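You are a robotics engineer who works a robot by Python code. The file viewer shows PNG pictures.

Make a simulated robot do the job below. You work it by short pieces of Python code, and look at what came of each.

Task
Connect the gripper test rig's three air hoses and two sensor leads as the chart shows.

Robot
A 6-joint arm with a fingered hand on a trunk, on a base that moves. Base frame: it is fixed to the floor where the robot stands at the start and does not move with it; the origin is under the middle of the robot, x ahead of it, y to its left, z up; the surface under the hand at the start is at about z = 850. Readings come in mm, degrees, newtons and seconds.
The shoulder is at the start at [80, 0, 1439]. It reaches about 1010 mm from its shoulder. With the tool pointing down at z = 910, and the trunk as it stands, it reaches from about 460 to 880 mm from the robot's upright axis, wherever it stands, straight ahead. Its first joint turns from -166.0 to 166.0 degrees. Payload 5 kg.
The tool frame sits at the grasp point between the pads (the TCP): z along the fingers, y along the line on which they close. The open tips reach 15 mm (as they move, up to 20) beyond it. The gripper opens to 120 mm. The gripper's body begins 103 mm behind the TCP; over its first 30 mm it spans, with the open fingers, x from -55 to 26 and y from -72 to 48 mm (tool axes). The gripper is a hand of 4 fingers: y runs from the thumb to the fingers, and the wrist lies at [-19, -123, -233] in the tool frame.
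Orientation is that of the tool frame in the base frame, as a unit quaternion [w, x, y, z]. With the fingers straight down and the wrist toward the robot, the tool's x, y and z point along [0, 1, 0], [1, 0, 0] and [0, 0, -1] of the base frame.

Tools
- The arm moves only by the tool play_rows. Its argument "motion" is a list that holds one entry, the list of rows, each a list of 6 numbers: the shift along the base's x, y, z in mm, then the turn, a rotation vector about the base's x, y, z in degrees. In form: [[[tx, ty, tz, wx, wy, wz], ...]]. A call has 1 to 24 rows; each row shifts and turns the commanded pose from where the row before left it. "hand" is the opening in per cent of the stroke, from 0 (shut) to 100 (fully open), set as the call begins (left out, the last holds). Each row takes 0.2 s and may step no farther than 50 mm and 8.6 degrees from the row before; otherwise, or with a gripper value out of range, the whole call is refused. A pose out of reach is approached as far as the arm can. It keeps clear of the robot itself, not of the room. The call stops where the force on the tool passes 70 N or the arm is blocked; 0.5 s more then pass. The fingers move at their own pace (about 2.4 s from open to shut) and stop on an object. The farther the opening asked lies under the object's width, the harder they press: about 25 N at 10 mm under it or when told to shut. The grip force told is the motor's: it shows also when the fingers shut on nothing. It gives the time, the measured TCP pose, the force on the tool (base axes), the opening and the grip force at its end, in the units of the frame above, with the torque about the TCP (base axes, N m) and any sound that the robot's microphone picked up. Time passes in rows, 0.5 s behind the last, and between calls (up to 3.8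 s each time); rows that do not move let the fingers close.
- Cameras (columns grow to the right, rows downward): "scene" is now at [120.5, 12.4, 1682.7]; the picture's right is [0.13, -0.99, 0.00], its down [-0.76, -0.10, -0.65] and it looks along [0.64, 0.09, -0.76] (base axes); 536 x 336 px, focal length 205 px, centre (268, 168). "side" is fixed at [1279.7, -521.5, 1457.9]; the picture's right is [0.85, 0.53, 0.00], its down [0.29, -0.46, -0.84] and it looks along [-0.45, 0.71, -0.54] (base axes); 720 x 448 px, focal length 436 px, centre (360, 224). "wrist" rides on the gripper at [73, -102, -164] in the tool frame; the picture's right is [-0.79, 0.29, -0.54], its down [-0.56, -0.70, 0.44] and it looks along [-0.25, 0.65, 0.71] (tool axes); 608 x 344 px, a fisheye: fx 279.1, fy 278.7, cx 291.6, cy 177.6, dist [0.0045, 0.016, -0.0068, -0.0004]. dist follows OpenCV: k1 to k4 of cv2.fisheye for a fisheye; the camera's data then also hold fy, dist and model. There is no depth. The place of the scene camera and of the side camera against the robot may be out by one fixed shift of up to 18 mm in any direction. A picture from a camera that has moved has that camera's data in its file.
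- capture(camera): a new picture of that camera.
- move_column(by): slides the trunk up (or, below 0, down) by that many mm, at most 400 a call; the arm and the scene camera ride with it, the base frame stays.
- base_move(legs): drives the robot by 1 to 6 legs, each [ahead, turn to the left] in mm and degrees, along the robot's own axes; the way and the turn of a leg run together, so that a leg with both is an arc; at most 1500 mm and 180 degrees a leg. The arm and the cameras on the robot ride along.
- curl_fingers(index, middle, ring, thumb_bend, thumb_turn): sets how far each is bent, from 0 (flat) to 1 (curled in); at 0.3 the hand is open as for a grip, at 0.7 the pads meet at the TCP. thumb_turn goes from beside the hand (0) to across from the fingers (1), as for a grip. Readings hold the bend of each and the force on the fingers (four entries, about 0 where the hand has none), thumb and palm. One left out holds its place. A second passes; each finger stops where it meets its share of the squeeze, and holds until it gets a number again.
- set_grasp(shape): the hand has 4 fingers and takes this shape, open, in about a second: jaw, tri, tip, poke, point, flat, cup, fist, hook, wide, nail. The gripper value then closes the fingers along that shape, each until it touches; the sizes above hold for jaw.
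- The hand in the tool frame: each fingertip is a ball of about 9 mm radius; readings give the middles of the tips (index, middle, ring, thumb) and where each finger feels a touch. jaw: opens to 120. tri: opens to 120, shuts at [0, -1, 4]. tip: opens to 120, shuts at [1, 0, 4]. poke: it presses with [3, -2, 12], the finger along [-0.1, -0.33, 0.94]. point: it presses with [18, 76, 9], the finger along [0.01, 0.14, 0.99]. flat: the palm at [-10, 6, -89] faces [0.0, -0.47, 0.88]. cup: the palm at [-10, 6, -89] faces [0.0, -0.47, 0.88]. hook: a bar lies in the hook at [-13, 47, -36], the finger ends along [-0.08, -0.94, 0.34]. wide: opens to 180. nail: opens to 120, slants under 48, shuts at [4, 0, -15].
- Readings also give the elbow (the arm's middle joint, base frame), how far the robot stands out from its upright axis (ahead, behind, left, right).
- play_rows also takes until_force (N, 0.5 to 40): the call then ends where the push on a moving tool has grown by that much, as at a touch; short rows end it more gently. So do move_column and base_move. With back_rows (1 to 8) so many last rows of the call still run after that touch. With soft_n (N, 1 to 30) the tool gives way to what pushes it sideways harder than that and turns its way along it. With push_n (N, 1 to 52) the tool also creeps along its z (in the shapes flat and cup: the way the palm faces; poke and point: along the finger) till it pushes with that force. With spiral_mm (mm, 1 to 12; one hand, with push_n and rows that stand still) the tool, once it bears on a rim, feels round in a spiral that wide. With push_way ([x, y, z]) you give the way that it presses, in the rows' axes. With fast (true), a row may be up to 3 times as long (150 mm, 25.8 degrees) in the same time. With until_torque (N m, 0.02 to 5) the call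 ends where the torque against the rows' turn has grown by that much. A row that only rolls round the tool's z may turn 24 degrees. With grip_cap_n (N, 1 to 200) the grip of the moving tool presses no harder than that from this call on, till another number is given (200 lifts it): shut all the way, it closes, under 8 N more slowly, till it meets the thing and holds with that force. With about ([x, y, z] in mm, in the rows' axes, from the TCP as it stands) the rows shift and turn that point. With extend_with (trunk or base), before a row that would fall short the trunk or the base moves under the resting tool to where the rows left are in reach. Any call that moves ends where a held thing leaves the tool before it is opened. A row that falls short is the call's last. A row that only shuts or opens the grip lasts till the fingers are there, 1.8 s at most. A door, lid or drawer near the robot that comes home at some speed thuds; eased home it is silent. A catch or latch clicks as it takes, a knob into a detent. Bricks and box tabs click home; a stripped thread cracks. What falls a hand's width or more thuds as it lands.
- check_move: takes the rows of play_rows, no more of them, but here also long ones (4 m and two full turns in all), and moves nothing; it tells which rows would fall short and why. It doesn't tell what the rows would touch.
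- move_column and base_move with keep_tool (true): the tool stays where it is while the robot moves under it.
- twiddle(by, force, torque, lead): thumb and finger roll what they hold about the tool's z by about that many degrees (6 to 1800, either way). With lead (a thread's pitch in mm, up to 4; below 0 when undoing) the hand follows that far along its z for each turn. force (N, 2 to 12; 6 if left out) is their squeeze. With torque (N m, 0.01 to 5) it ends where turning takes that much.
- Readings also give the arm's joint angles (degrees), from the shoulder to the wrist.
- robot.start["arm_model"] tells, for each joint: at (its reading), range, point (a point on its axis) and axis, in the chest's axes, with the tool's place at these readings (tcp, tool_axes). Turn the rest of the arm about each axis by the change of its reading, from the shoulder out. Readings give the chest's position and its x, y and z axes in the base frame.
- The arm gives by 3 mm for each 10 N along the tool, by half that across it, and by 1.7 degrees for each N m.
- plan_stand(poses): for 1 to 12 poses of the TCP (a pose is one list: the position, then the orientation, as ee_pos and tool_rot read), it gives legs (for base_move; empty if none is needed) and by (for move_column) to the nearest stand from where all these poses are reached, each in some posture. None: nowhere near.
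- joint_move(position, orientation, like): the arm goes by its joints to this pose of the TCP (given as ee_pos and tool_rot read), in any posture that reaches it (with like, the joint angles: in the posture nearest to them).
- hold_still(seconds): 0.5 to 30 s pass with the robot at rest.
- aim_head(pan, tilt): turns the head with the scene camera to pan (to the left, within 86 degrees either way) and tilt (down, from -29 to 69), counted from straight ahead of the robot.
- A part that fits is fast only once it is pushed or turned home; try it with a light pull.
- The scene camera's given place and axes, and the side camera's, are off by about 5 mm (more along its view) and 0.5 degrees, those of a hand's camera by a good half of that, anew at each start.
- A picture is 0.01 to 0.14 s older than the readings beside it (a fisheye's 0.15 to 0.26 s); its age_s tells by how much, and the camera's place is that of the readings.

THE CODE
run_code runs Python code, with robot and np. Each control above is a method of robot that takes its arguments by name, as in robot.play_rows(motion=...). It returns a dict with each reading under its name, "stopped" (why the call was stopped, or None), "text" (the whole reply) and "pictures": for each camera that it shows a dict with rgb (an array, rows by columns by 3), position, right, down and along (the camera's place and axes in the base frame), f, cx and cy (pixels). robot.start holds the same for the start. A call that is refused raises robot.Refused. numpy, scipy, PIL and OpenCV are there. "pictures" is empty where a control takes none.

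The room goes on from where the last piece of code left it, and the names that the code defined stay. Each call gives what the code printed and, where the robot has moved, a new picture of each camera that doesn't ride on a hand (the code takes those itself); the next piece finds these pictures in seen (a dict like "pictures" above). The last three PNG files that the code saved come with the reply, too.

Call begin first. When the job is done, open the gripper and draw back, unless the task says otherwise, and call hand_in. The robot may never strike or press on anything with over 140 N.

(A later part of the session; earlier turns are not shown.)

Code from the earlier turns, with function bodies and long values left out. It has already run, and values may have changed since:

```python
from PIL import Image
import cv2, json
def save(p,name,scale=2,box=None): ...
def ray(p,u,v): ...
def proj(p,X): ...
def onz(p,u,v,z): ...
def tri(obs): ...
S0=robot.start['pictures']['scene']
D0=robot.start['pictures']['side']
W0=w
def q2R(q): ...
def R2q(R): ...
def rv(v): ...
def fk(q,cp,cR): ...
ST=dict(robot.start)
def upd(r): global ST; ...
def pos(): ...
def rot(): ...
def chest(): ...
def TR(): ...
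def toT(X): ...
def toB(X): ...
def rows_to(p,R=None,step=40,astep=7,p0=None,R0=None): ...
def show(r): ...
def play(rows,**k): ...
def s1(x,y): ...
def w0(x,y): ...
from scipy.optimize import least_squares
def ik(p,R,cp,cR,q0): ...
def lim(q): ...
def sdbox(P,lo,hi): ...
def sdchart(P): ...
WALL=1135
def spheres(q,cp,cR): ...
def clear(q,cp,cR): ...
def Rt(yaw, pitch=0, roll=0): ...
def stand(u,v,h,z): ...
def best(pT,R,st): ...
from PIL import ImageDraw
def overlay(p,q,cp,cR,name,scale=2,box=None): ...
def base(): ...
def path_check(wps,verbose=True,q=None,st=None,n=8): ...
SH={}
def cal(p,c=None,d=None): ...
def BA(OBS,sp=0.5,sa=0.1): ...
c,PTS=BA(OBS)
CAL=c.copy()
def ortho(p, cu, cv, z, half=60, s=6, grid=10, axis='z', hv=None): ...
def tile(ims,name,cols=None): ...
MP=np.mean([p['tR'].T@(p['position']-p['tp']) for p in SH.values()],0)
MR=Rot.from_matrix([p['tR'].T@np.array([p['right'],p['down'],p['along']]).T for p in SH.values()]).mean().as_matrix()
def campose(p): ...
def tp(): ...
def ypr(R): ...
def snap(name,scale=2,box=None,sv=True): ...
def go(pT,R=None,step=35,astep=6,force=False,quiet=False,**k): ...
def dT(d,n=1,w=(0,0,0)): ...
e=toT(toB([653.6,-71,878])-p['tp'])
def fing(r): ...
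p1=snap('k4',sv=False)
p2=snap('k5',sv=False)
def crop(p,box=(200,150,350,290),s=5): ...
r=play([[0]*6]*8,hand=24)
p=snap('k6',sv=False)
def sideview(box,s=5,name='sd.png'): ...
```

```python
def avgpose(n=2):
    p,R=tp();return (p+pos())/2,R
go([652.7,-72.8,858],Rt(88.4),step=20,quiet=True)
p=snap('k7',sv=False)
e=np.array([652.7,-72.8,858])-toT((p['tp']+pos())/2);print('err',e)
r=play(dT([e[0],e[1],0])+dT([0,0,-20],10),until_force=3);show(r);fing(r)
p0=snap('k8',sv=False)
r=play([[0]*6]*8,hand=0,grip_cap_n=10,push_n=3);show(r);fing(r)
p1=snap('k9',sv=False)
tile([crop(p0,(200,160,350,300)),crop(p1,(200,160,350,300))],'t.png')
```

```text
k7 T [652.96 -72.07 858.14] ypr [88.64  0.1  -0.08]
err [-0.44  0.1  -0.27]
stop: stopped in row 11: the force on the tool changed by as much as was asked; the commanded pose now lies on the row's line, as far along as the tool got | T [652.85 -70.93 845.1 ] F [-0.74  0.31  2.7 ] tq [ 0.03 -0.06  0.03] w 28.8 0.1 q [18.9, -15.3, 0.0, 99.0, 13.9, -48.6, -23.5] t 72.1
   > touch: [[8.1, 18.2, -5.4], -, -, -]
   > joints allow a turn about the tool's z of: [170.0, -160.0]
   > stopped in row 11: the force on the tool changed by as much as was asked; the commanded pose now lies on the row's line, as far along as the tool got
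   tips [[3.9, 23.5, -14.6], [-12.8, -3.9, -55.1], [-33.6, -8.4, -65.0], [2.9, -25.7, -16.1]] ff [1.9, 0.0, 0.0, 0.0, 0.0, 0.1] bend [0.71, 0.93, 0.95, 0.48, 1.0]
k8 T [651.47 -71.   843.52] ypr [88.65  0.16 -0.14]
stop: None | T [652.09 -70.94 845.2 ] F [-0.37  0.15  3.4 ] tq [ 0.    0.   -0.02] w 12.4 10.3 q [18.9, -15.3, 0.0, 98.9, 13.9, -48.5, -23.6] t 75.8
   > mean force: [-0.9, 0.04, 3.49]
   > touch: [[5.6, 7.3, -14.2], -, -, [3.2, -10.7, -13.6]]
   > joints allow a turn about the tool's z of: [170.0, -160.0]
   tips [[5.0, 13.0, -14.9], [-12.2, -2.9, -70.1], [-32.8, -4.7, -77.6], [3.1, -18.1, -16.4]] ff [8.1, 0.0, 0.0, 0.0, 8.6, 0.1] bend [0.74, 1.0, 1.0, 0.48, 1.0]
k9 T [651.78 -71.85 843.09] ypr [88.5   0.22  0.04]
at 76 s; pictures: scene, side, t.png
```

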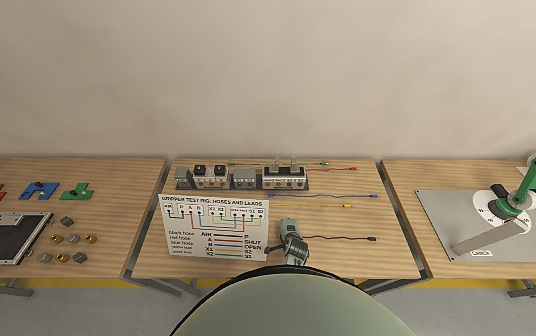

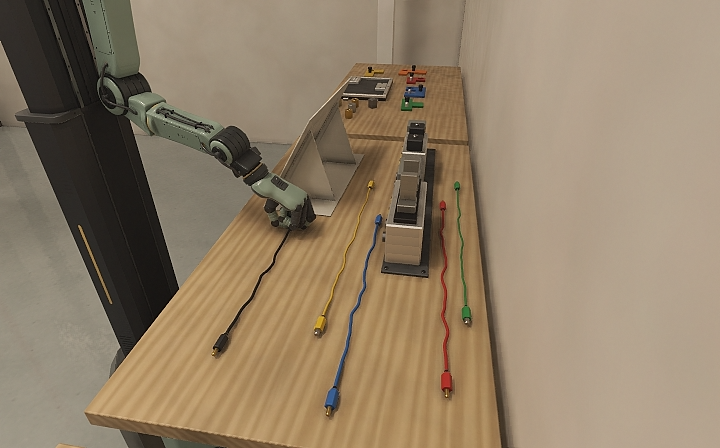

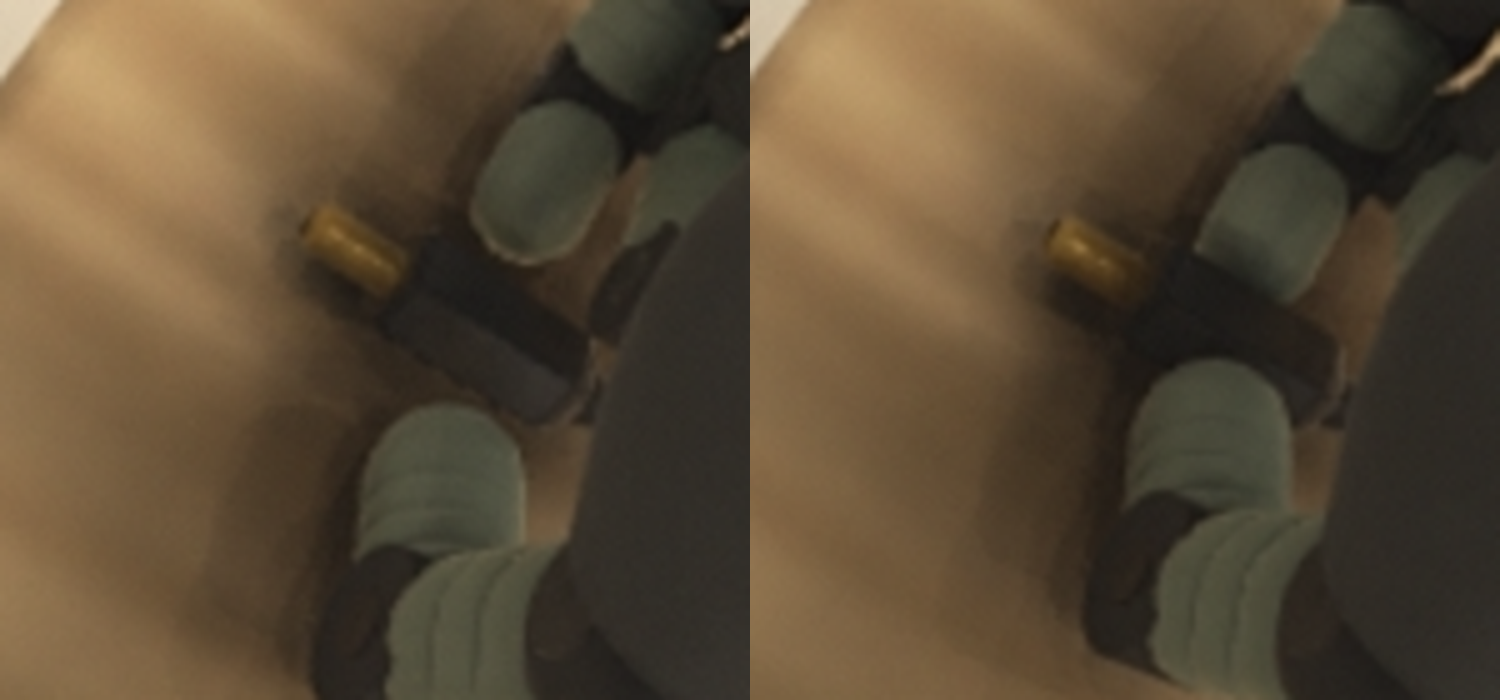

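```python
r=play(dT([0,0,6],2)+dT([0,0,32],4));show(r);fing(r)
p0=snap('k10',sv=False)
r=play([[0]*6]*5,hand=0,grip_cap_n=25);show(r);fing(r)
p1=snap('k11',sv=False)
tile([crop(p0,(200,160,350,300)),crop(p1,(200,160,350,300))],'t.png')
sideview((220,150,340,260),8)
```

```text
stop: None | T [651.08 -71.28 880.  ] F [ 0.22  0.02 -0.5 ] tq [-0.    0.02  0.03] w 11.7 9.5 q [19.1, -16.5, 0.0, 106.1, 12.9, -54.5, -22.0] t 77.9
   > touch: [[4.7, 6.7, -14.1], -, -, [2.9, -11.3, -13.1]]
   > joints allow a turn about the tool's z of: [0.0, -120.0]
   tips [[5.0, 13.0, -14.9], [-12.2, -2.9, -70.1], [-32.8, -4.7, -77.6], [3.1, -18.1, -16.4]] ff [7.3, 0.1, 0.0, 0.1, 6.8, 0.1] bend [0.74, 1.0, 1.0, 0.48, 1.0]
k10 T [651.12 -71.9  880.55] ypr [88.53  0.1  -0.19]
stop: None | T [651.49 -71.34 879.8 ] F [ 0.16 -0.39 -0.1 ] tq [ 0.    0.01 -0.01] w 8.9 25.3 q [19.1, -16.5, 0.0, 106.0, 12.9, -54.5, -22.0] t 79.6
   > mean force: [-0.24, 0.13, -0.47]
   > touch: [[7.5, 5.2, -13.3], -, -, [3.7, -11.0, -13.3]]
   > joints allow a turn about the tool's z of: [0.0, -120.0]
   tips [[8.9, 11.9, -14.8], [-12.2, -2.9, -70.1], [-32.8, -4.7, -77.6], [2.6, -17.7, -16.6]] ff [19.5, 0.0, 0.0, 0.0, 18.6, 0.0] bend [0.75, 1.0, 1.0, 0.48, 1.0]
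k11 T [651.12 -71.92 880.56] ypr [88.52  0.11 -0.2 ]
at 80 s; pictures: scene, side, t.png, sd.png
```

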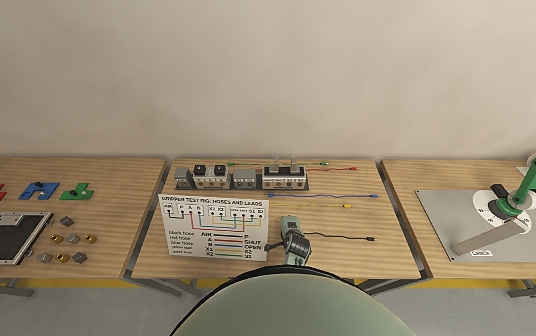

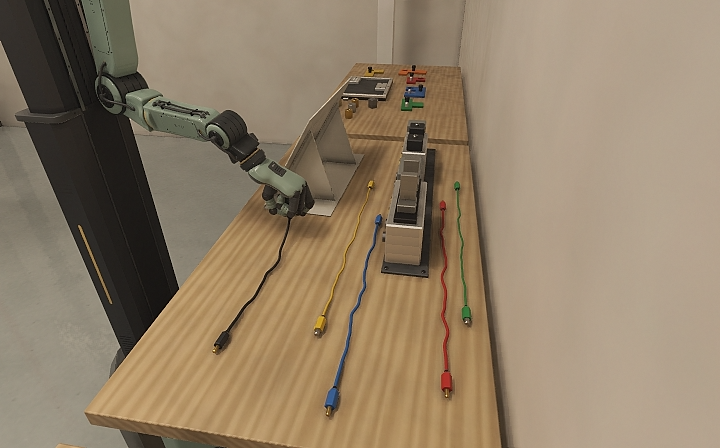

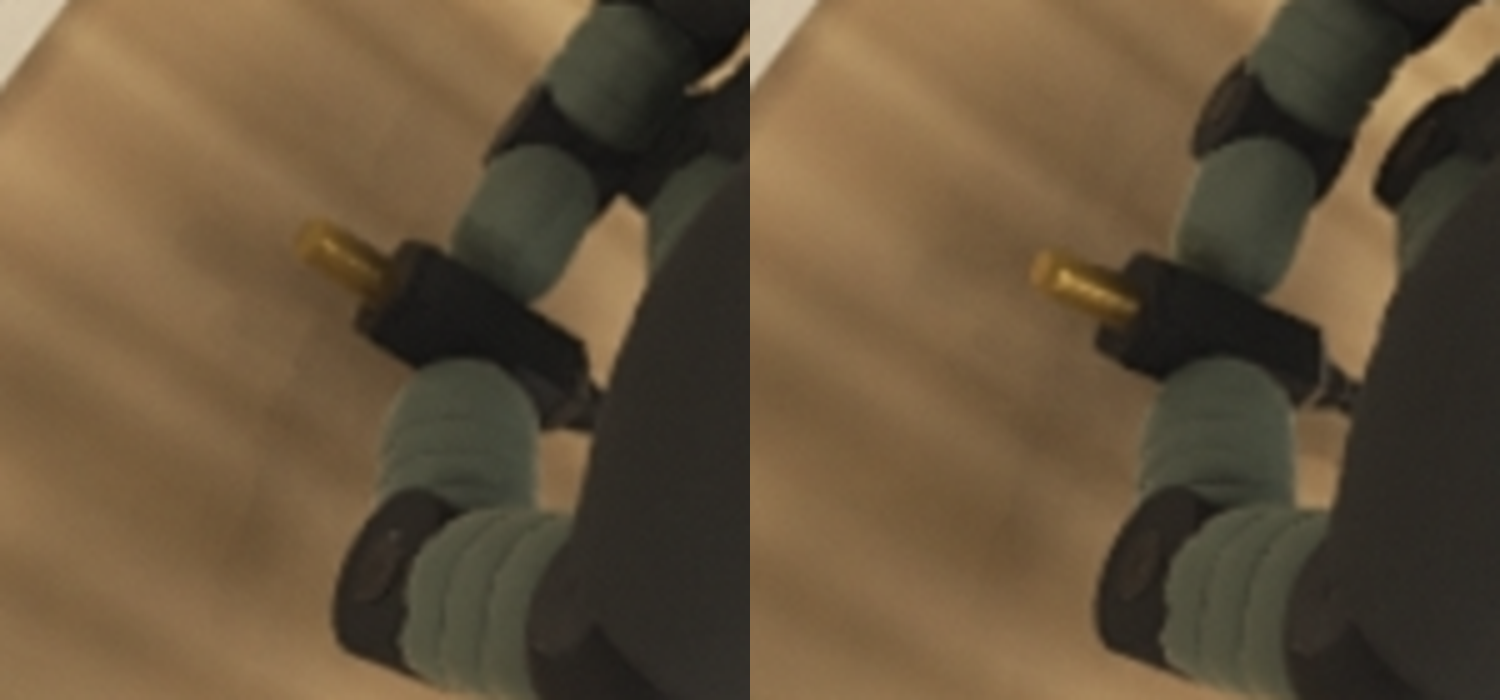

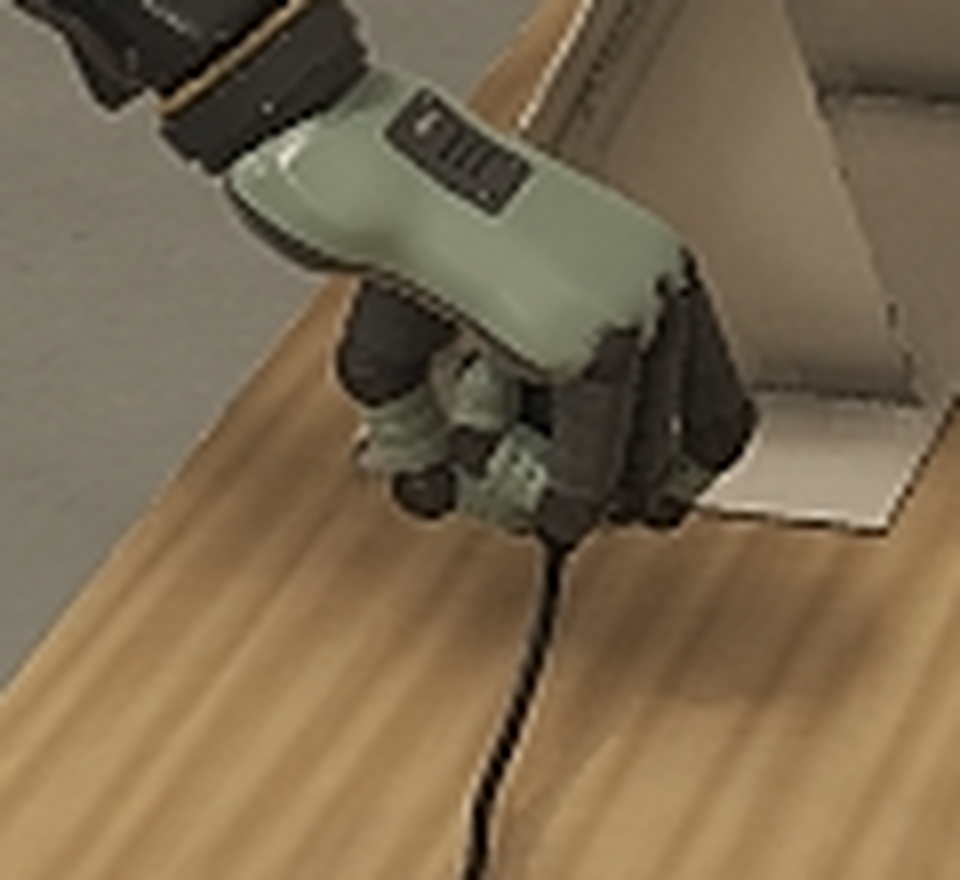

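```python
from scipy.spatial import ConvexHull
from scipy.ndimage import map_coordinates, gaussian_filter
RC=rv(CAL[3:])@MR
TCAM=dict(position=MP+CAL[:3],right=RC[:,0],down=RC[:,1],along=RC[:,2],f=W0['f'],fy=W0['fy'],cx=W0['cx'],cy=W0['cy'],dist=W0['dist'],model='fisheye')
KIND={'air':(3.3,14.0),'sen':(4.4,11.5)}
def plugR(x): return rv([0,0,x[3]])@rv([0,x[4],0])@rv([x[5],0,0])
def plug_parts(x,kind):
    # x: centre of the body's front face (tool frame), yaw, pitch, roll
    R=plugR(x);rt,lt=KIND[kind]
    def ring(s,r,n): 
        a=np.arange(n)*2*np.pi/n;return np.stack([np.full(n,s),r*np.cos(a),r*np.sin(a)],1)@R.T+x[:3]
    return dict(tip=np.r_[ring(lt,rt-.7,16),ring(lt-1,rt,16),ring(0,rt,16)],body=np.r_[ring(0,8.8,6),ring(-28,8.8,6),ring(-32,5.5,6)],boot=np.r_[ring(-32,4.2,12),ring(-38,2.8,12)],face=ring(0,8.8,6))
def hull2(P):
    uv=proj(TCAM,P);return uv[ConvexHull(uv).vertices]
def sdpoly(H,Q):
    d=np.full(len(Q),1e9);ins=np.ones(len(Q),bool)
    for a,b in zip(H,np.roll(H,-1,0)):
        e=b-a;t=np.clip((Q-a)@e/(e@e),0,1);d=np.minimum(d,np.linalg.norm(Q-a-t[:,None]*e,axis=1))
        ins&=(e[0]*(Q-a)[:,1]-e[1]*(Q-a)[:,0])>=0
    return np.where(ins,-d,d)
BOX=(240,180,340,270)
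def drawfit(p,x,kind,s=8,box=BOX,gam=0.6,pts=None):
    rgb=(255*(p['rgb']/255.)**gam).astype(np.uint8)
    im=crop(dict(rgb=rgb),box,s);d=ImageDraw.Draw(im)
    if x is not None:
      for k,P in plug_parts(x,kind).items():
        H=(hull2(P)+.5-box[:2])*s;d.line([tuple(h) for h in np.r_[H,H[:1]]],fill=(0,255,255),width=1)
    if pts is not None:
        for q in (pts+.5-box[:2])*s: d.ellipse([q[0]-1.5,q[1]-1.5,q[0]+1.5,q[1]+1.5],fill=(255,0,255))
    return im
tile([drawfit(SH['k9'],np.array([20,-1.7,-13.5,0,0,0.]),'air'),drawfit(SH['k10'],None,'air'),drawfit(SH['k11'],np.array([21,-6.3,-16,-12,10,0.]),'air'),drawfit(SH['k11'],None,'air')],'t.png',2)
# chart plane
k1=cal(SH['k1']);E=[]
for uv in [(158,603),(232,420),(330,228),(430,80),(495,0)]:
    o,d=ray(k1,uv[0]/2-.5,uv[1]/2-.5);o,d=toT(o),toT(d);E.append(o+d*(2.4-o[1])/d[1])
print(np.array(E))
```

```text
[[ 548.46    2.4   919.09]
 [ 590.19    2.4   969.14]
 [ 616.24    2.4  1007.71]
 [ 634.47    2.4  1032.19]
 [ 645.53    2.4  1045.99]]
at 80 s; pictures: t.png
```

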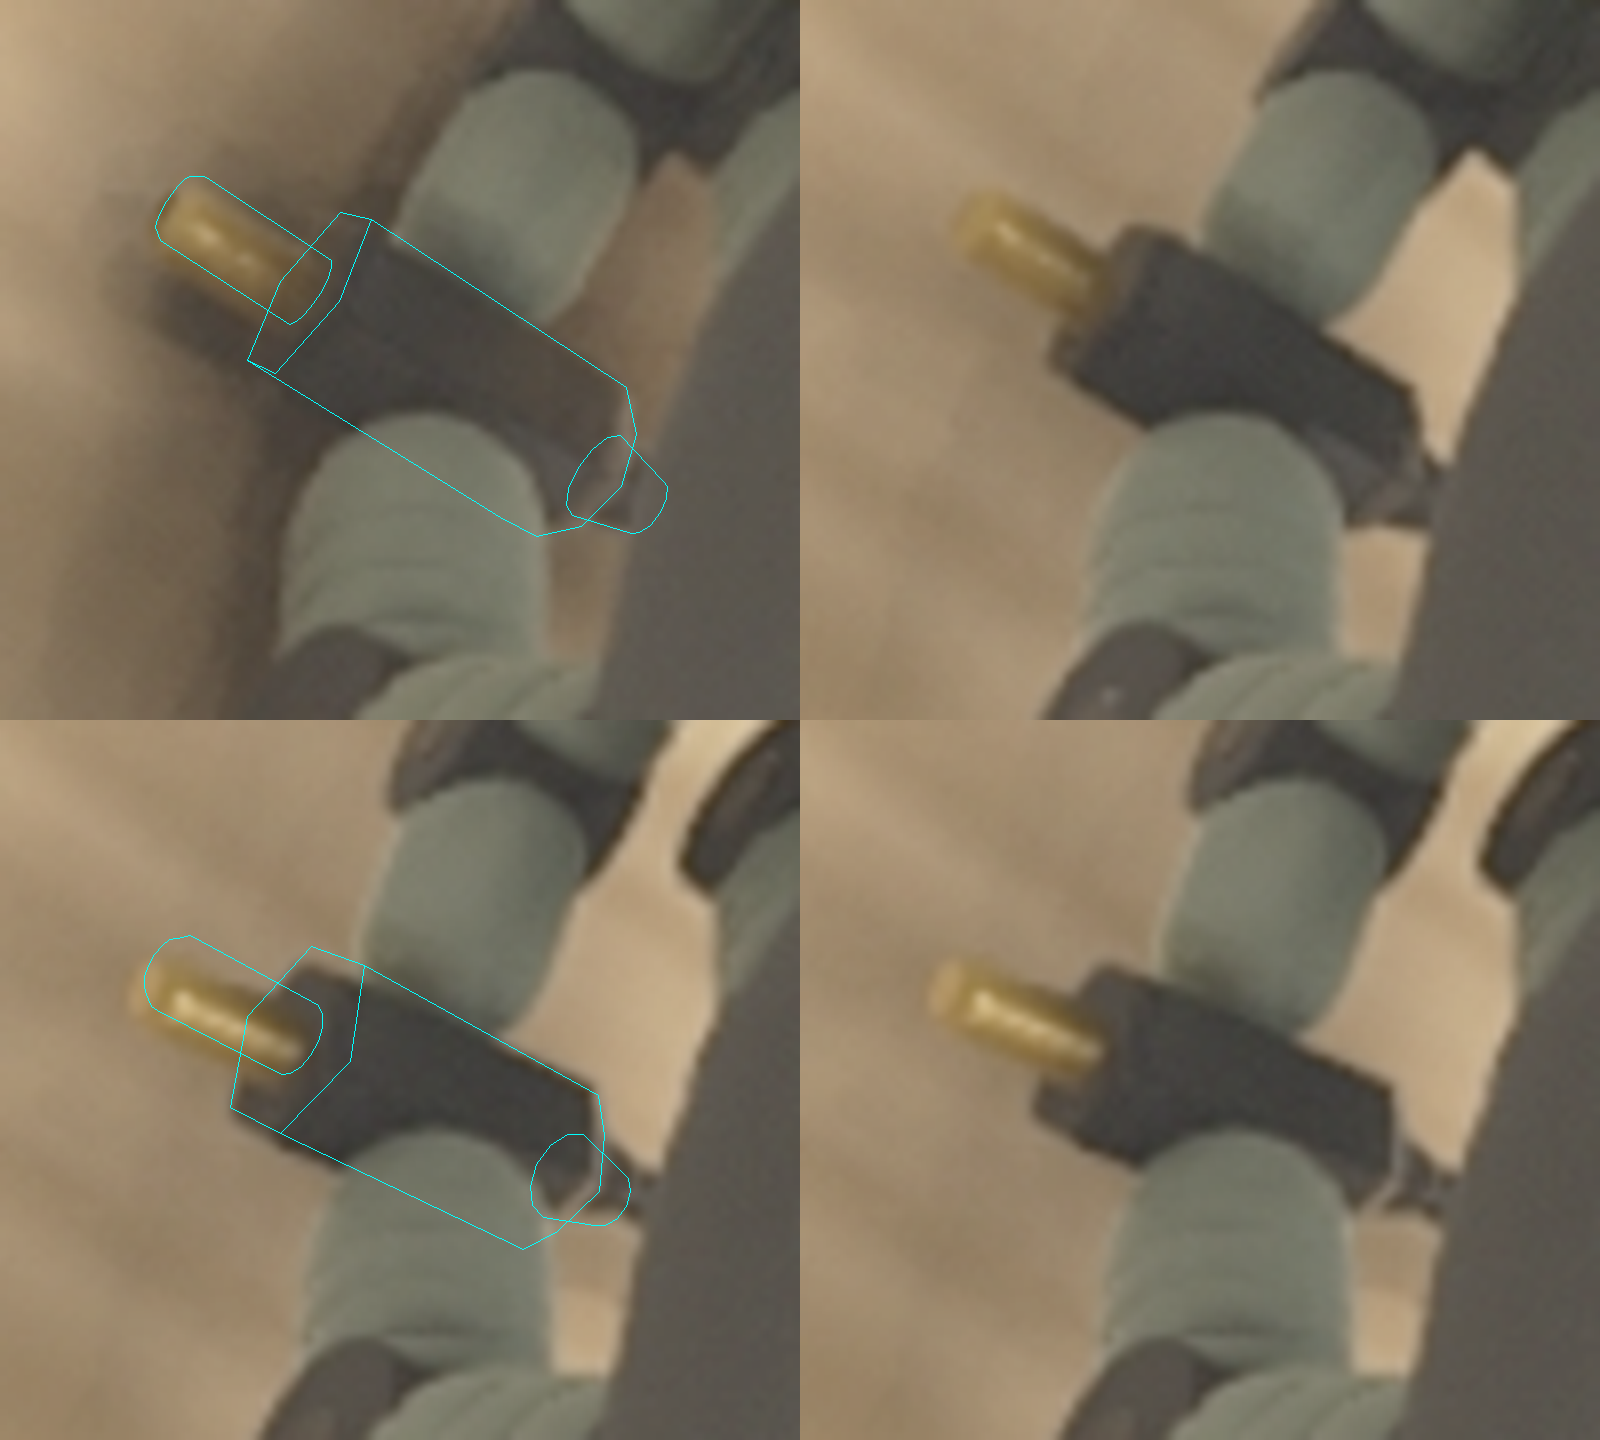

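```python
DIM={'air':np.array([3.3,14,8.6,28,32,5.5]),'sen':np.array([4.4,11.5,8.6,28,32,5.5])}
def parts_R(c,R,D):
    rt,lt,rb,l1,l2,r2=D
    def ring(s,r,n):
        a=np.arange(n)*2*np.pi/n;return np.stack([np.full(n,s),r*np.cos(a),r*np.sin(a)],1)@R.T+c
    return dict(tip=np.r_[ring(lt,rt-.7,24),ring(lt-1,rt,24),ring(0,rt,24)],body=np.r_[ring(0,rb,6),ring(-l1,rb,6),ring(-l2,r2,6)],boot=np.r_[ring(-l2,4.2,12),ring(-l2-6,2.8,12)],face=ring(0,rb,6))
def hullc(cam,P):
    uv=proj(cam,P);return uv[ConvexHull(uv).vertices]
def find_edges(cam,lab,parts,occ=None,rng=2.0):
    H={k:hullc(cam,parts[k]) for k in ('tip','body','boot')};out={}
    for k in ('tip','body'):
        h=H[k];e=np.roll(h,-1,0)-h;L=np.linalg.norm(e,axis=1);cs=np.r_[0,np.cumsum(L)]
        s=np.arange(0.3,cs[-1],1.0);i=np.searchsorted(cs,s)-1
        Q=h[i]+e[i]*((s-cs[i])/L[i])[:,None];N=np.stack([e[i,1],-e[i,0]],1)/L[i,None]
        ok=np.ones(len(Q),bool)
        if k=='body': ok&=(sdpoly(H['tip'],Q)>1)&(sdpoly(H['boot'],Q)>1)
        else: ok&=sdpoly(H['body'],Q)>0.7
        if occ is not None: ok&=~occ(Q)
        Q,N=Q[ok],N[ok];t=np.arange(-rng,rng+.01,.1)
        def smp(o):
            X=Q[:,None]+N[:,None]*(t[None,:,None]+o)
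            return np.stack([map_coordinates(lab[c],[X[...,1],X[...,0]],order=3,prefilter=False) for c in range(3)],-1)
        g=np.linalg.norm(smp(.5)-smp(-.5),axis=-1);j=(g*np.exp(-t**2/(2*(rng*1.2)**2))).argmax(1)
        gm=g[np.arange(len(Q)),j];good=(j>0)&(j<len(t)-1)&(gm>4)
        out[k]=((Q+N*t[j][:,None])[good],np.minimum(gm[good]/12,1))
    return out
from scipy.ndimage import spline_filter
def getlab(p):
    l=cv2.cvtColor(p['rgb'].astype(np.float32)/255,cv2.COLOR_RGB2Lab)
    return [spline_filter(l[...,c].astype(float)*(1 if c==0 else 1.6)) for c in range(3)]
def eres(cam,parts,E):
    return np.concatenate([sdpoly(hullc(cam,parts[k]),E[k][0])*E[k][1] for k in E if len(E[k][0])])
def drawp(p,cam,parts,E=None,s=8,half=(45,40),gam=.6):
    c=proj(cam,parts['body'].mean(0)*.6+parts['tip'].mean(0)*.4).round().astype(int);box=(c[0]-half[0],c[1]-half[1],c[0]+half[0],c[1]+half[1])
    im=crop(dict(rgb=(255*(p['rgb']/255.)**gam).astype(np.uint8)),box,s);d=ImageDraw.Draw(im)
    for k,P in parts.items():
        H=(hullc(cam,P)+.5-box[:2])*s;d.line([tuple(h) for h in np.r_[H,H[:1]]],fill=(0,255,255),width=1)
    if E:
        for k in E:
            for q in (E[k][0]+.5-box[:2])*s: d.ellipse([q[0]-1.2,q[1]-1.2,q[0]+1.2,q[1]+1.2],fill=(255,0,255))
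    return im
def fitdims(views,c0,yaw,kind):
    x=np.r_[c0,yaw,0,DIM[kind],np.zeros(2*len(views))];cams=[cal(SH[v]) for v in views];labs=[getlab(SH[v]) for v in views]
    def P(x): return parts_R(toB(x[:3]),TR()@rv([0,0,x[3]])@rv([x[4],0,0]),x[5:11])
    def C(x,i):
        c=dict(cams[i]);c['cx']+=x[11+2*i];c['cy']+=x[12+2*i];return c
    for it in range(4):
        Es=[find_edges(C(x,i),labs[i],P(x),rng=2.5 if it<2 else 1.5) for i in range(len(views))]
        x=least_squares(lambda x:np.concatenate([eres(C(x,i),P(x),Es[i])/.3 for i in range(len(views))]+[x[11:]/.5,(x[5:11]-DIM[kind])/2]),x,loss='soft_l1',max_nfev=15).x
    print(x);return x,[drawp(SH[v],C(x,i),P(x),Es[i],s=6,half=(36,30)) for i,v in enumerate(views)]
xb,i1=fitdims(['a7','a8','a9','a1'],[866.8,10.5,858],90,'air')
xy,i2=fitdims(['a6','a2','a3','a9'],[819,203.5,858],90,'sen')
tile(i1+i2,'t.png',4)
```

```text
[867.06   9.32 856.77  89.89   6.11   1.43  13.04   8.4   28.17  31.86   5.52  -0.28   0.35   0.1   -0.5    0.82   0.32   0.09   0.31]
[818.3  202.36 858.35  89.04  19.33   1.64  11.32   8.19  26.57  31.24   4.48  -0.68  -0.34   0.17   0.64   0.43   1.14   0.02   0.12]
at 80 s; pictures: t.png
```

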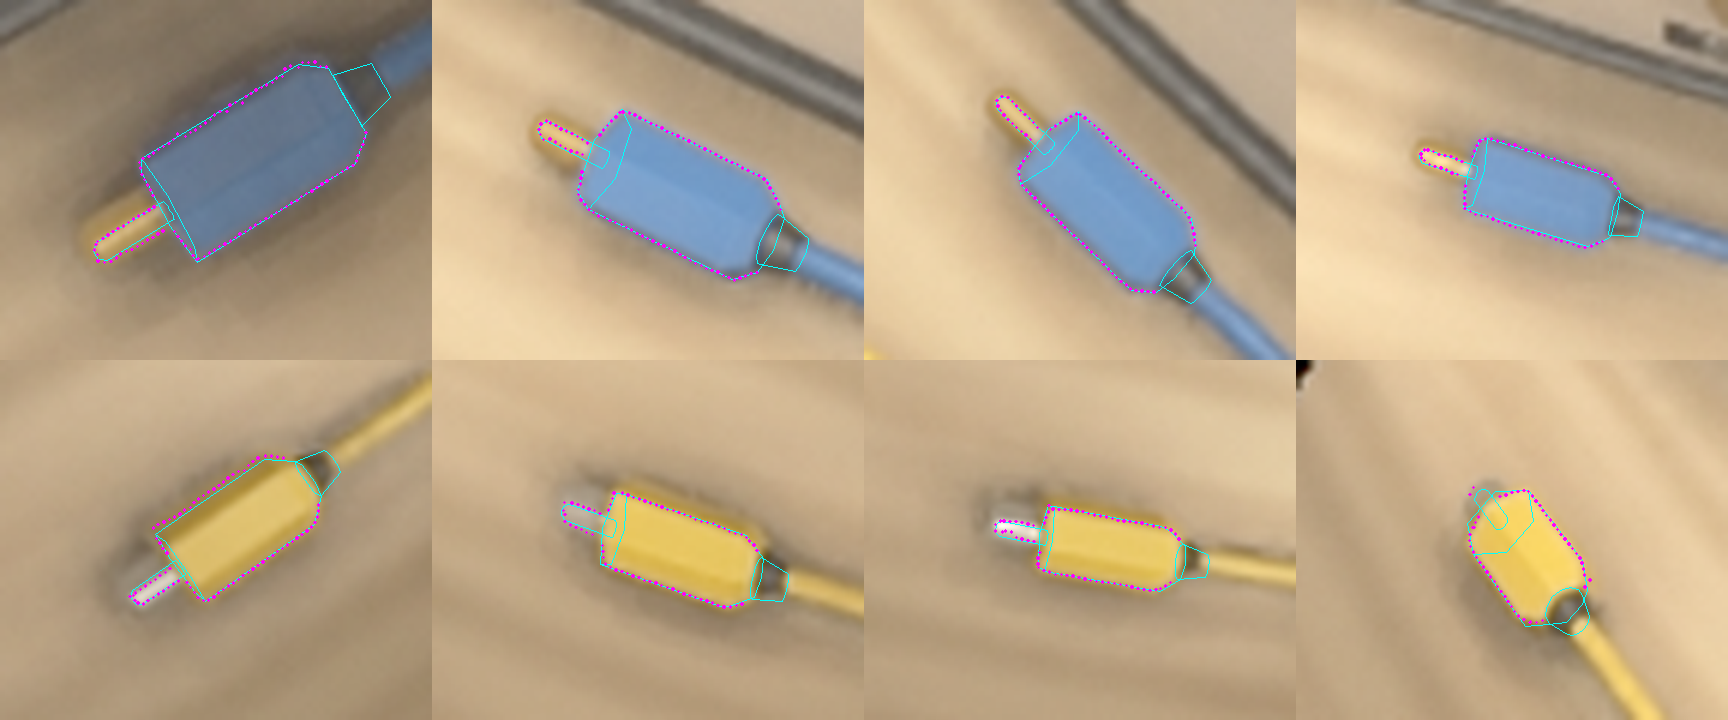

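```python
DIM={'air':np.array([3.1,14,8.4,28,32,5.5]),'sen':np.array([4.2,12,8.4,28,32,5.5])}
def fit_hand(p,kind,tips,x0=None,its=5,verbose=True):
    tips=np.array(tips);I,T=tips[0],tips[3];mid=(I+T)/2+[0,0,1.5];lab=getlab(p)
    tuv=proj(TCAM,T);tr=9.6*279/np.linalg.norm(T-TCAM['position']);t2=proj(TCAM,T+[0,-20,-12])
    def occ(Q):
        e=t2-tuv;t=np.clip((Q-tuv)@e/(e@e),0,1)
        return (np.linalg.norm(Q-tuv-t[:,None]*e,axis=1)<tr+3)|(Q[:,0]>313+(268-Q[:,1])*0.30)
    yaw0=-np.degrees(np.arctan2(I[0]-T[0],I[1]-T[1]))
    def P(x): return parts_R(x[:3],plugR(x),DIM[kind])
    def pri(x):
        a=plugR(x)[:,0];d=mid-x[:3];d=d-a*(a@d);return np.r_[d/1.0,(x[3]-yaw0)/8]
    starts=[]
    if x0 is None:
        for pit in (0,12):
            for ro in (0,30):
                for dy in (0,-6):
                    x=np.r_[0,0,0,yaw0+dy,pit,ro];x[:3]=mid+plugR(x)[:,0]*16;starts.append(x)
    else:
        for ro in (0,20,-20):
            x=np.array(x0,float);x[5]+=ro;starts.append(x)
    res=[]
    for x in starts:
        for it in range(its):
            E=find_edges(TCAM,lab,P(x),occ,rng=[4,3,2,1.5,1.5,1.5][it])
            if it>=2:
                E['tip']=find_edges(TCAM,lab,P(x),occ,rng=1.3)['tip']
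            E['tip']=(E['tip'][0],E['tip'][1]*(.5 if it>=2 else .2))
            s=least_squares(lambda x:np.r_[eres(TCAM,P(x),E)/.3,pri(x)],x,loss='soft_l1',max_nfev=10);x=s.x
        r=sdpoly(hullc(TCAM,P(x)['body']),E['body'][0]);sc=(np.exp(-r**2/.3)*E['body'][1]).sum()
        if len(E['tip'][0]):
            r=sdpoly(hullc(TCAM,P(x)['tip']),E['tip'][0]);sc+=(np.exp(-r**2/.3)*E['tip'][1]).sum()
        res.append((sc,x,E,s))
    res.sort(key=lambda a:-a[0]);sc,x,E,s=res[0]
    tip=x[:3]+plugR(x)[:,0]*DIM[kind][1]
    if verbose:
        for a in res[:3]: print('  fit',round(a[0],1),a[1])
        print('  tip',tip,'yaw0',round(yaw0,1),'sd',np.sqrt(np.diag(np.linalg.pinv(s.jac.T@s.jac))))
    return x,drawp(p,TCAM,P(x),E,s=8)
import time;t0=time.time()
xa,i1=fit_hand(SH['k10'],'air',[[5.0,13.0,-14.9],[0]*3,[0]*3,[3.1,-18.1,-16.4]])
xa,i2=fit_hand(SH['k11'],'air',ST['fingertips']);print(time.time()-t0)
tile([i1,i2],'t.png')
```

```text
fit 69.3 [ 20.61  -3.8  -15.19  -3.6    4.33  63.26]
  fit 68.2 [ 20.6   -4.   -15.48  -4.12   4.96   3.05]
  fit 68.1 [ 20.59  -4.   -15.48  -4.18   5.03   3.02]
  tip [ 34.54  -4.67 -16.25] yaw0 -3.5 sd [0.26 0.67 1.   0.92 1.29 1.01]
  fit 59.8 [ 21.23  -8.97 -18.12 -19.28  13.    -4.11]
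  fit 59.2 [ 20.99  -7.56 -15.61 -15.23   8.67   6.63]
  fit 58.8 [ 21.04  -7.76 -15.93 -15.49   9.07   6.36]
  tip [ 34.1  -13.47 -21.27] yaw0 -12.0 sd [0.28 0.58 0.94 0.44 0.73 0.73]
14.17730164527893
at 80 s; pictures: t.png
```

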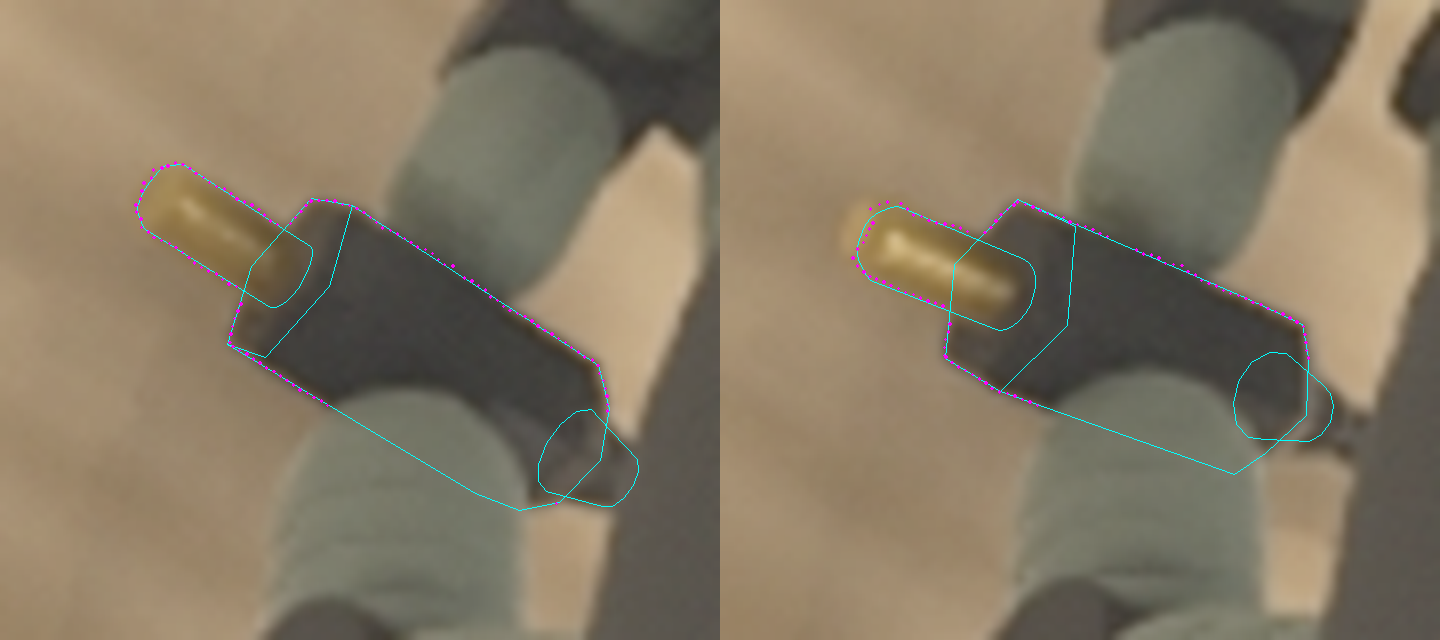

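```python
def adj(p,x):
    q=dict(p);q['position']=np.array(p['position'])+x[:3];R=rv(x[3:6])
    for k in ('right','down','along'): q[k]=R@np.array(p[k])
    return q
def d4(x,y): return (240+x/4-.5,60+y/4-.5)
sp=[(PTS['sol1'],d4(708,258)),(PTS['sol2'],d4(702,302)),(PTS['cR'],d4(363,625)),(PTS['cL'],d4(500,378)),(PTS['bR'],d4(585,832)),([867,-6.7,857.3],d4(553,637)),([818.3,186.4,858],d4(523,498)),([653.8,-69,857.5],d4(213,660))]
s=least_squares(lambda x:np.r_[np.ravel([proj(adj(D0,x),toB(X))-uv for X,uv in sp])/.5,x[:3]/10,x[3:]/.5],np.zeros(6),loss='soft_l1');SX=s.x;print(SX,s.fun[:-6]*.5)
DC=adj(D0,SX)
W0['tp']=np.array(robot.start['ee_pos']);W0['tR']=q2R(robot.start['tool_rot']);w0c=cal(W0)
o,d1=ray(w0c,20/2-.5,417/2-.5);o,d2=ray(w0c,525/2-.5,561/2-.5);n=np.cross(d1,d2)
for uv in [d4(277,243),(347,80)]:
    o2,d=ray(DC,*uv);X=o2+d*((o-o2)@n)/(d@n);print('top',toT(X))
print('bottom front',toT(onz(cal(SH['k1']),158/2-.5,603/2-.5,851)),toT(onz(DC,*d4(98,592),851)))
print(tri([(cal(SH['k1']),158/2-.5,603/2-.5),(DC,*d4(98,592))]))
X,e=tri([(DC,*d4(277,243)),s1(753,395),(S0,221.6,153)]);print(toT(X),e)
for nm,o in [('blocktopL',[('a8',144,17),('a9',436,76),('a1',136,275)]),('blocktopR',[('a8',578,236),('a7',481,204),('a1',512,401)]),('sol1 fr',[('a4',353,320),('a5',275,382),('a3',143,312)]),('sol2 fr',[('a5',463,285),('a6',125,458),('a2',20,243)]),('valve top',[('a5',272,420),('a3',120,329),('a4',327,345)]),('jaw1 top',[('a1',277,155),('a9',666,0),('a6',718,100)]),('jaw2 top',[('a1',446,216),('a9',808,117),('a6',781,87)]),('carriage',[('a1',162,250),('a6',568,218),('a9',469,79)])]:
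    X,e=tri([(cal(SH[v]),a/2-.5,b/2-.5) for v,a,b in o]);print(nm,toT(X),e)
```

```text
[ 4.09 -0.9   9.64 -0.18  0.17 -0.08] [ 0.54 -0.45  0.    0.23 -0.27 -0.81 -0.44  0.45  0.06 -0.1   0.03  0.33  0.06 -0.05  0.04  0.11]
top [ 694.27    4.25 1112.44]
top [ 717.2   364.76 1116.04]
bottom front [545.47  12.63 851.  ] [545.2   12.53 851.  ]
(array([499.02, 220.3 , 851.02]), array([0.15, 0.15]))
[ 697.87   -3.85 1116.49] [1.47 1.4  0.45]
blocktopL [906.78  34.18 957.54] [0.22 0.25 0.07]
blocktopR [ 904.18 -181.59  957.73] [0.75 1.37 1.81]
sol1 fr [919.66 370.77 956.06] [0.78 0.79 1.14]
sol2 fr [916.57 269.72 963.38] [0.72 1.64 1.72]
valve top [906.98 380.9  951.4 ] [0.79 0.19 0.65]
jaw1 top [ 924.41  -27.95 1049.96] [0.67 1.62 1.27]
jaw2 top [ 923.02 -102.54 1053.22] [0.53 0.48 0.16]
carriage [921.89  24.91 961.3 ] [1.62 0.74 1.4 ]
at 80 s; pictures: none, as the robot has not moved
```

```python
PORT={'AIR':[895.9,443.4,908],'P':[896.0,352.8,908],'A':[896.2,297.4,908],'B':[896.4,242,908],'X1':[896.6,155.5,908],'X2':[896.8,100.2,908],'OPEN':[897,9.5,908],'SHUT':[897.1,-45.8,908],'S1':[897.2,-101.1,908],'S2':[897.3,-156.5,908]}
PORT={k:np.array(v,float) for k,v in PORT.items()}
PLUGGED=[]
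def sdchart(P):
    u=P[:,0]-0.06*(P[:,1]-10);v=P[:,1]+0.06*(P[:,0]-620)
    q=np.stack([u,P[:,2]],1);d=np.full(len(P),1e9);ins=np.ones(len(P),bool)
    poly=np.array([[543,850],[696,1116],[715,850]],float)
    for i in range(3):
        a,b=poly[i],poly[(i+1)%3];t=np.clip((q-a)@(b-a)/((b-a)@(b-a)),0,1)
        d=np.minimum(d,np.linalg.norm(q-a-t[:,None]*(b-a),axis=1))
        ins&=((b-a)[0]*(q-a)[:,1]-(b-a)[1]*(q-a)[:,0])<0
    d=np.where(ins,-d,d);dv=np.maximum(4-v,v-435)
    return np.hypot(np.maximum(d,0),np.maximum(dv,0))+np.minimum(np.maximum(d,dv),0)
RIG=[([905,-183,850],[985,36,959]),([917,-175,850],[970,28,972]),([917,-140,850],[965,0,990]),([922,-125,850],[962,-25,1055]),([905,70,850],[980,186,950]),([905,210,850],[980,385,953]),([917,222,850],[963,272,999]),([917,322,850],[963,372,999]),([905,415,850],[975,472,960])]
def spheres(q,cp,cR):
    P,R,pts=fk(q,cp,cR);S=[]
    def cap(a,b,r,n,name):
        for t in np.linspace(0,1,n): S.append((a+(b-a)*t,r,name))
    def T(*a): return P+R@np.array(a,float)
    cap(pts[1],pts[3],62,8,'upper');cap(pts[3],pts[4],55,3,'elbow');cap(pts[4],pts[5],48,12,'fore')
    cap(pts[5],pts[5],58,1,'wrist');cap(pts[5],T(-19,-75,-170),42,4,'wrist')
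    cap(T(-15,-50,-135),T(-15,15,-115),40,3,'palm')
    cap(T(73,-102,-164),T(60,-115,-190),26,2,'cam')
    cap(T(16,40,-100),T(12,55,-52),13,4,'index');cap(T(12,55,-52),T(9,32,-27),11,3,'index')
    cap(T(4,-55,-100),T(3,-55,-62),20,3,'thumb');cap(T(3,-55,-62),T(3,-40,-28),12,3,'thumb')
    cap(T(-12,45,-45),T(-45,45,-50),12,3,'curled')
    return S
def clear(q,cp,cR):
    S=spheres(q,cp,cR);P=toT(np.array([s[0] for s in S]));r=np.array([s[1] for s in S])
    D={'chart':sdchart(P)-r,'wall':WALL-P[:,0]-r,'table':sdbox(P,[490,-2000,800],[1140,2000,850])-r,
       'rig':np.minimum.reduce([sdbox(P,*b) for b in RIG])-r,
       'next':sdbox(P,[490,-1500,850],[1140,-760,1300])-r}
    if PLUGGED: D['plugs']=np.minimum.reduce([sdbox(P,PORT[k]-[40,0,0],PORT[k])-8.5 for k in PLUGGED])-r
    return {k:(int(d.min()),S[d.argmin()][2]) for k,d in D.items()}
def hand_for(x,cT,roll,yaw=0.,pit=0.):
    R=TR()@rv([0,0,yaw])@rv([0,pit,0])@rv([roll,0,0])@np.diag([1,-1,-1.])@plugR(np.r_[x[:5],0]).T
    return np.array(cT)-toT(R@x[:3]),R
XH=np.array([21,-7.2,-15.5,-14.5,7.5,0])
def rate(x,port,roll,stn,back=22):
    o=[]
    for b in (back,0):
        pT,R=hand_for(x,PORT[port]-[b,0,0],roll);q=best(pT,R,stand(*stn))
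        if q is None: return None
        o.append((q,clear(q,*stand(*stn))))
    return dict(elb=int(o[1][0][3]),lim=int(min(lim(o[0][0]),lim(o[1][0]))),chart=o[0][1]['chart'],rig=o[1][1]['rig'],q7=int(o[1][0][6]),**({'plugs':o[1][1]['plugs']} if PLUGGED else {}))
for x in (XH,np.array([20.6,-4,-15.4,-4,4.5,0])):
  for port,stns in (('P',[(200,200),(180,350),(200,350),(180,550),(200,600)]),('AIR',[(180,350),(180,550),(200,600)])):
    for stn in stns:
        for roll in (10,25):
            print(port,stn,roll,rate(x,port,roll,(*stn,0,1558)))
```

```text
P (200, 200) 10 None
P (200, 200) 25 None
P (180, 350) 10 None
P (180, 350) 25 None
P (200, 350) 10 None
P (200, 350) 25 {'elb': 11, 'lim': 9, 'chart': (30, 'fore'), 'rig': (-3, 'thumb'), 'q7': 104}
P (180, 550) 10 None
P (180, 550) 25 None
P (200, 600) 10 None
P (200, 600) 25 None
AIR (180, 350) 10 None
AIR (180, 350) 25 None
AIR (180, 550) 10 None
AIR (180, 550) 25 None
AIR (200, 600) 10 None
AIR (200, 600) 25 None
P (200, 200) 10 None
P (200, 200) 25 {'elb': 29, 'lim': 25, 'chart': (20, 'fore'), 'rig': (0, 'index'), 'q7': 108}
P (180, 350) 10 {'elb': 11, 'lim': 9, 'chart': (14, 'fore'), 'rig': (2, 'index'), 'q7': 109}
P (180, 350) 25 {'elb': 32, 'lim': 27, 'chart': (17, 'fore'), 'rig': (0, 'index'), 'q7': 95}
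P (200, 350) 10 {'elb': 35, 'lim': 23, 'chart': (4, 'fore'), 'rig': (2, 'index'), 'q7': 104}
P (200, 350) 25 {'elb': 43, 'lim': 24, 'chart': (9, 'fore'), 'rig': (0, 'index'), 'q7': 94}
P (180, 550) 10 None
P (180, 550) 25 None
P (200, 600) 10 {'elb': 21, 'lim': 19, 'chart': (25, 'fore'), 'rig': (2, 'index'), 'q7': 87}
P (200, 600) 25 None
AIR (180, 350) 10 None
AIR (180, 350) 25 {'elb': 23, 'lim': 21, 'chart': (22, 'fore'), 'rig': (0, 'index'), 'q7': 104}
AIR (180, 550) 10 {'elb': 24, 'lim': 22, 'chart': (64, 'curled'), 'rig': (2, 'index'), 'q7': 97}
AIR (180, 550) 25 {'elb': 27, 'lim': 25, 'chart': (36, 'fore'), 'rig': (0, 'index'), 'q7': 86}
AIR (200, 600) 10 {'elb': 36, 'lim': 30, 'chart': (64, 'curled'), 'rig': (2, 'index'), 'q7': 90}
AIR (200, 600) 25 {'elb': 35, 'lim': 30, 'chart': (39, 'fore'), 'rig': (0, 'index'), 'q7': 80}
at 80 s; pictures: none, as the robot has not moved
```

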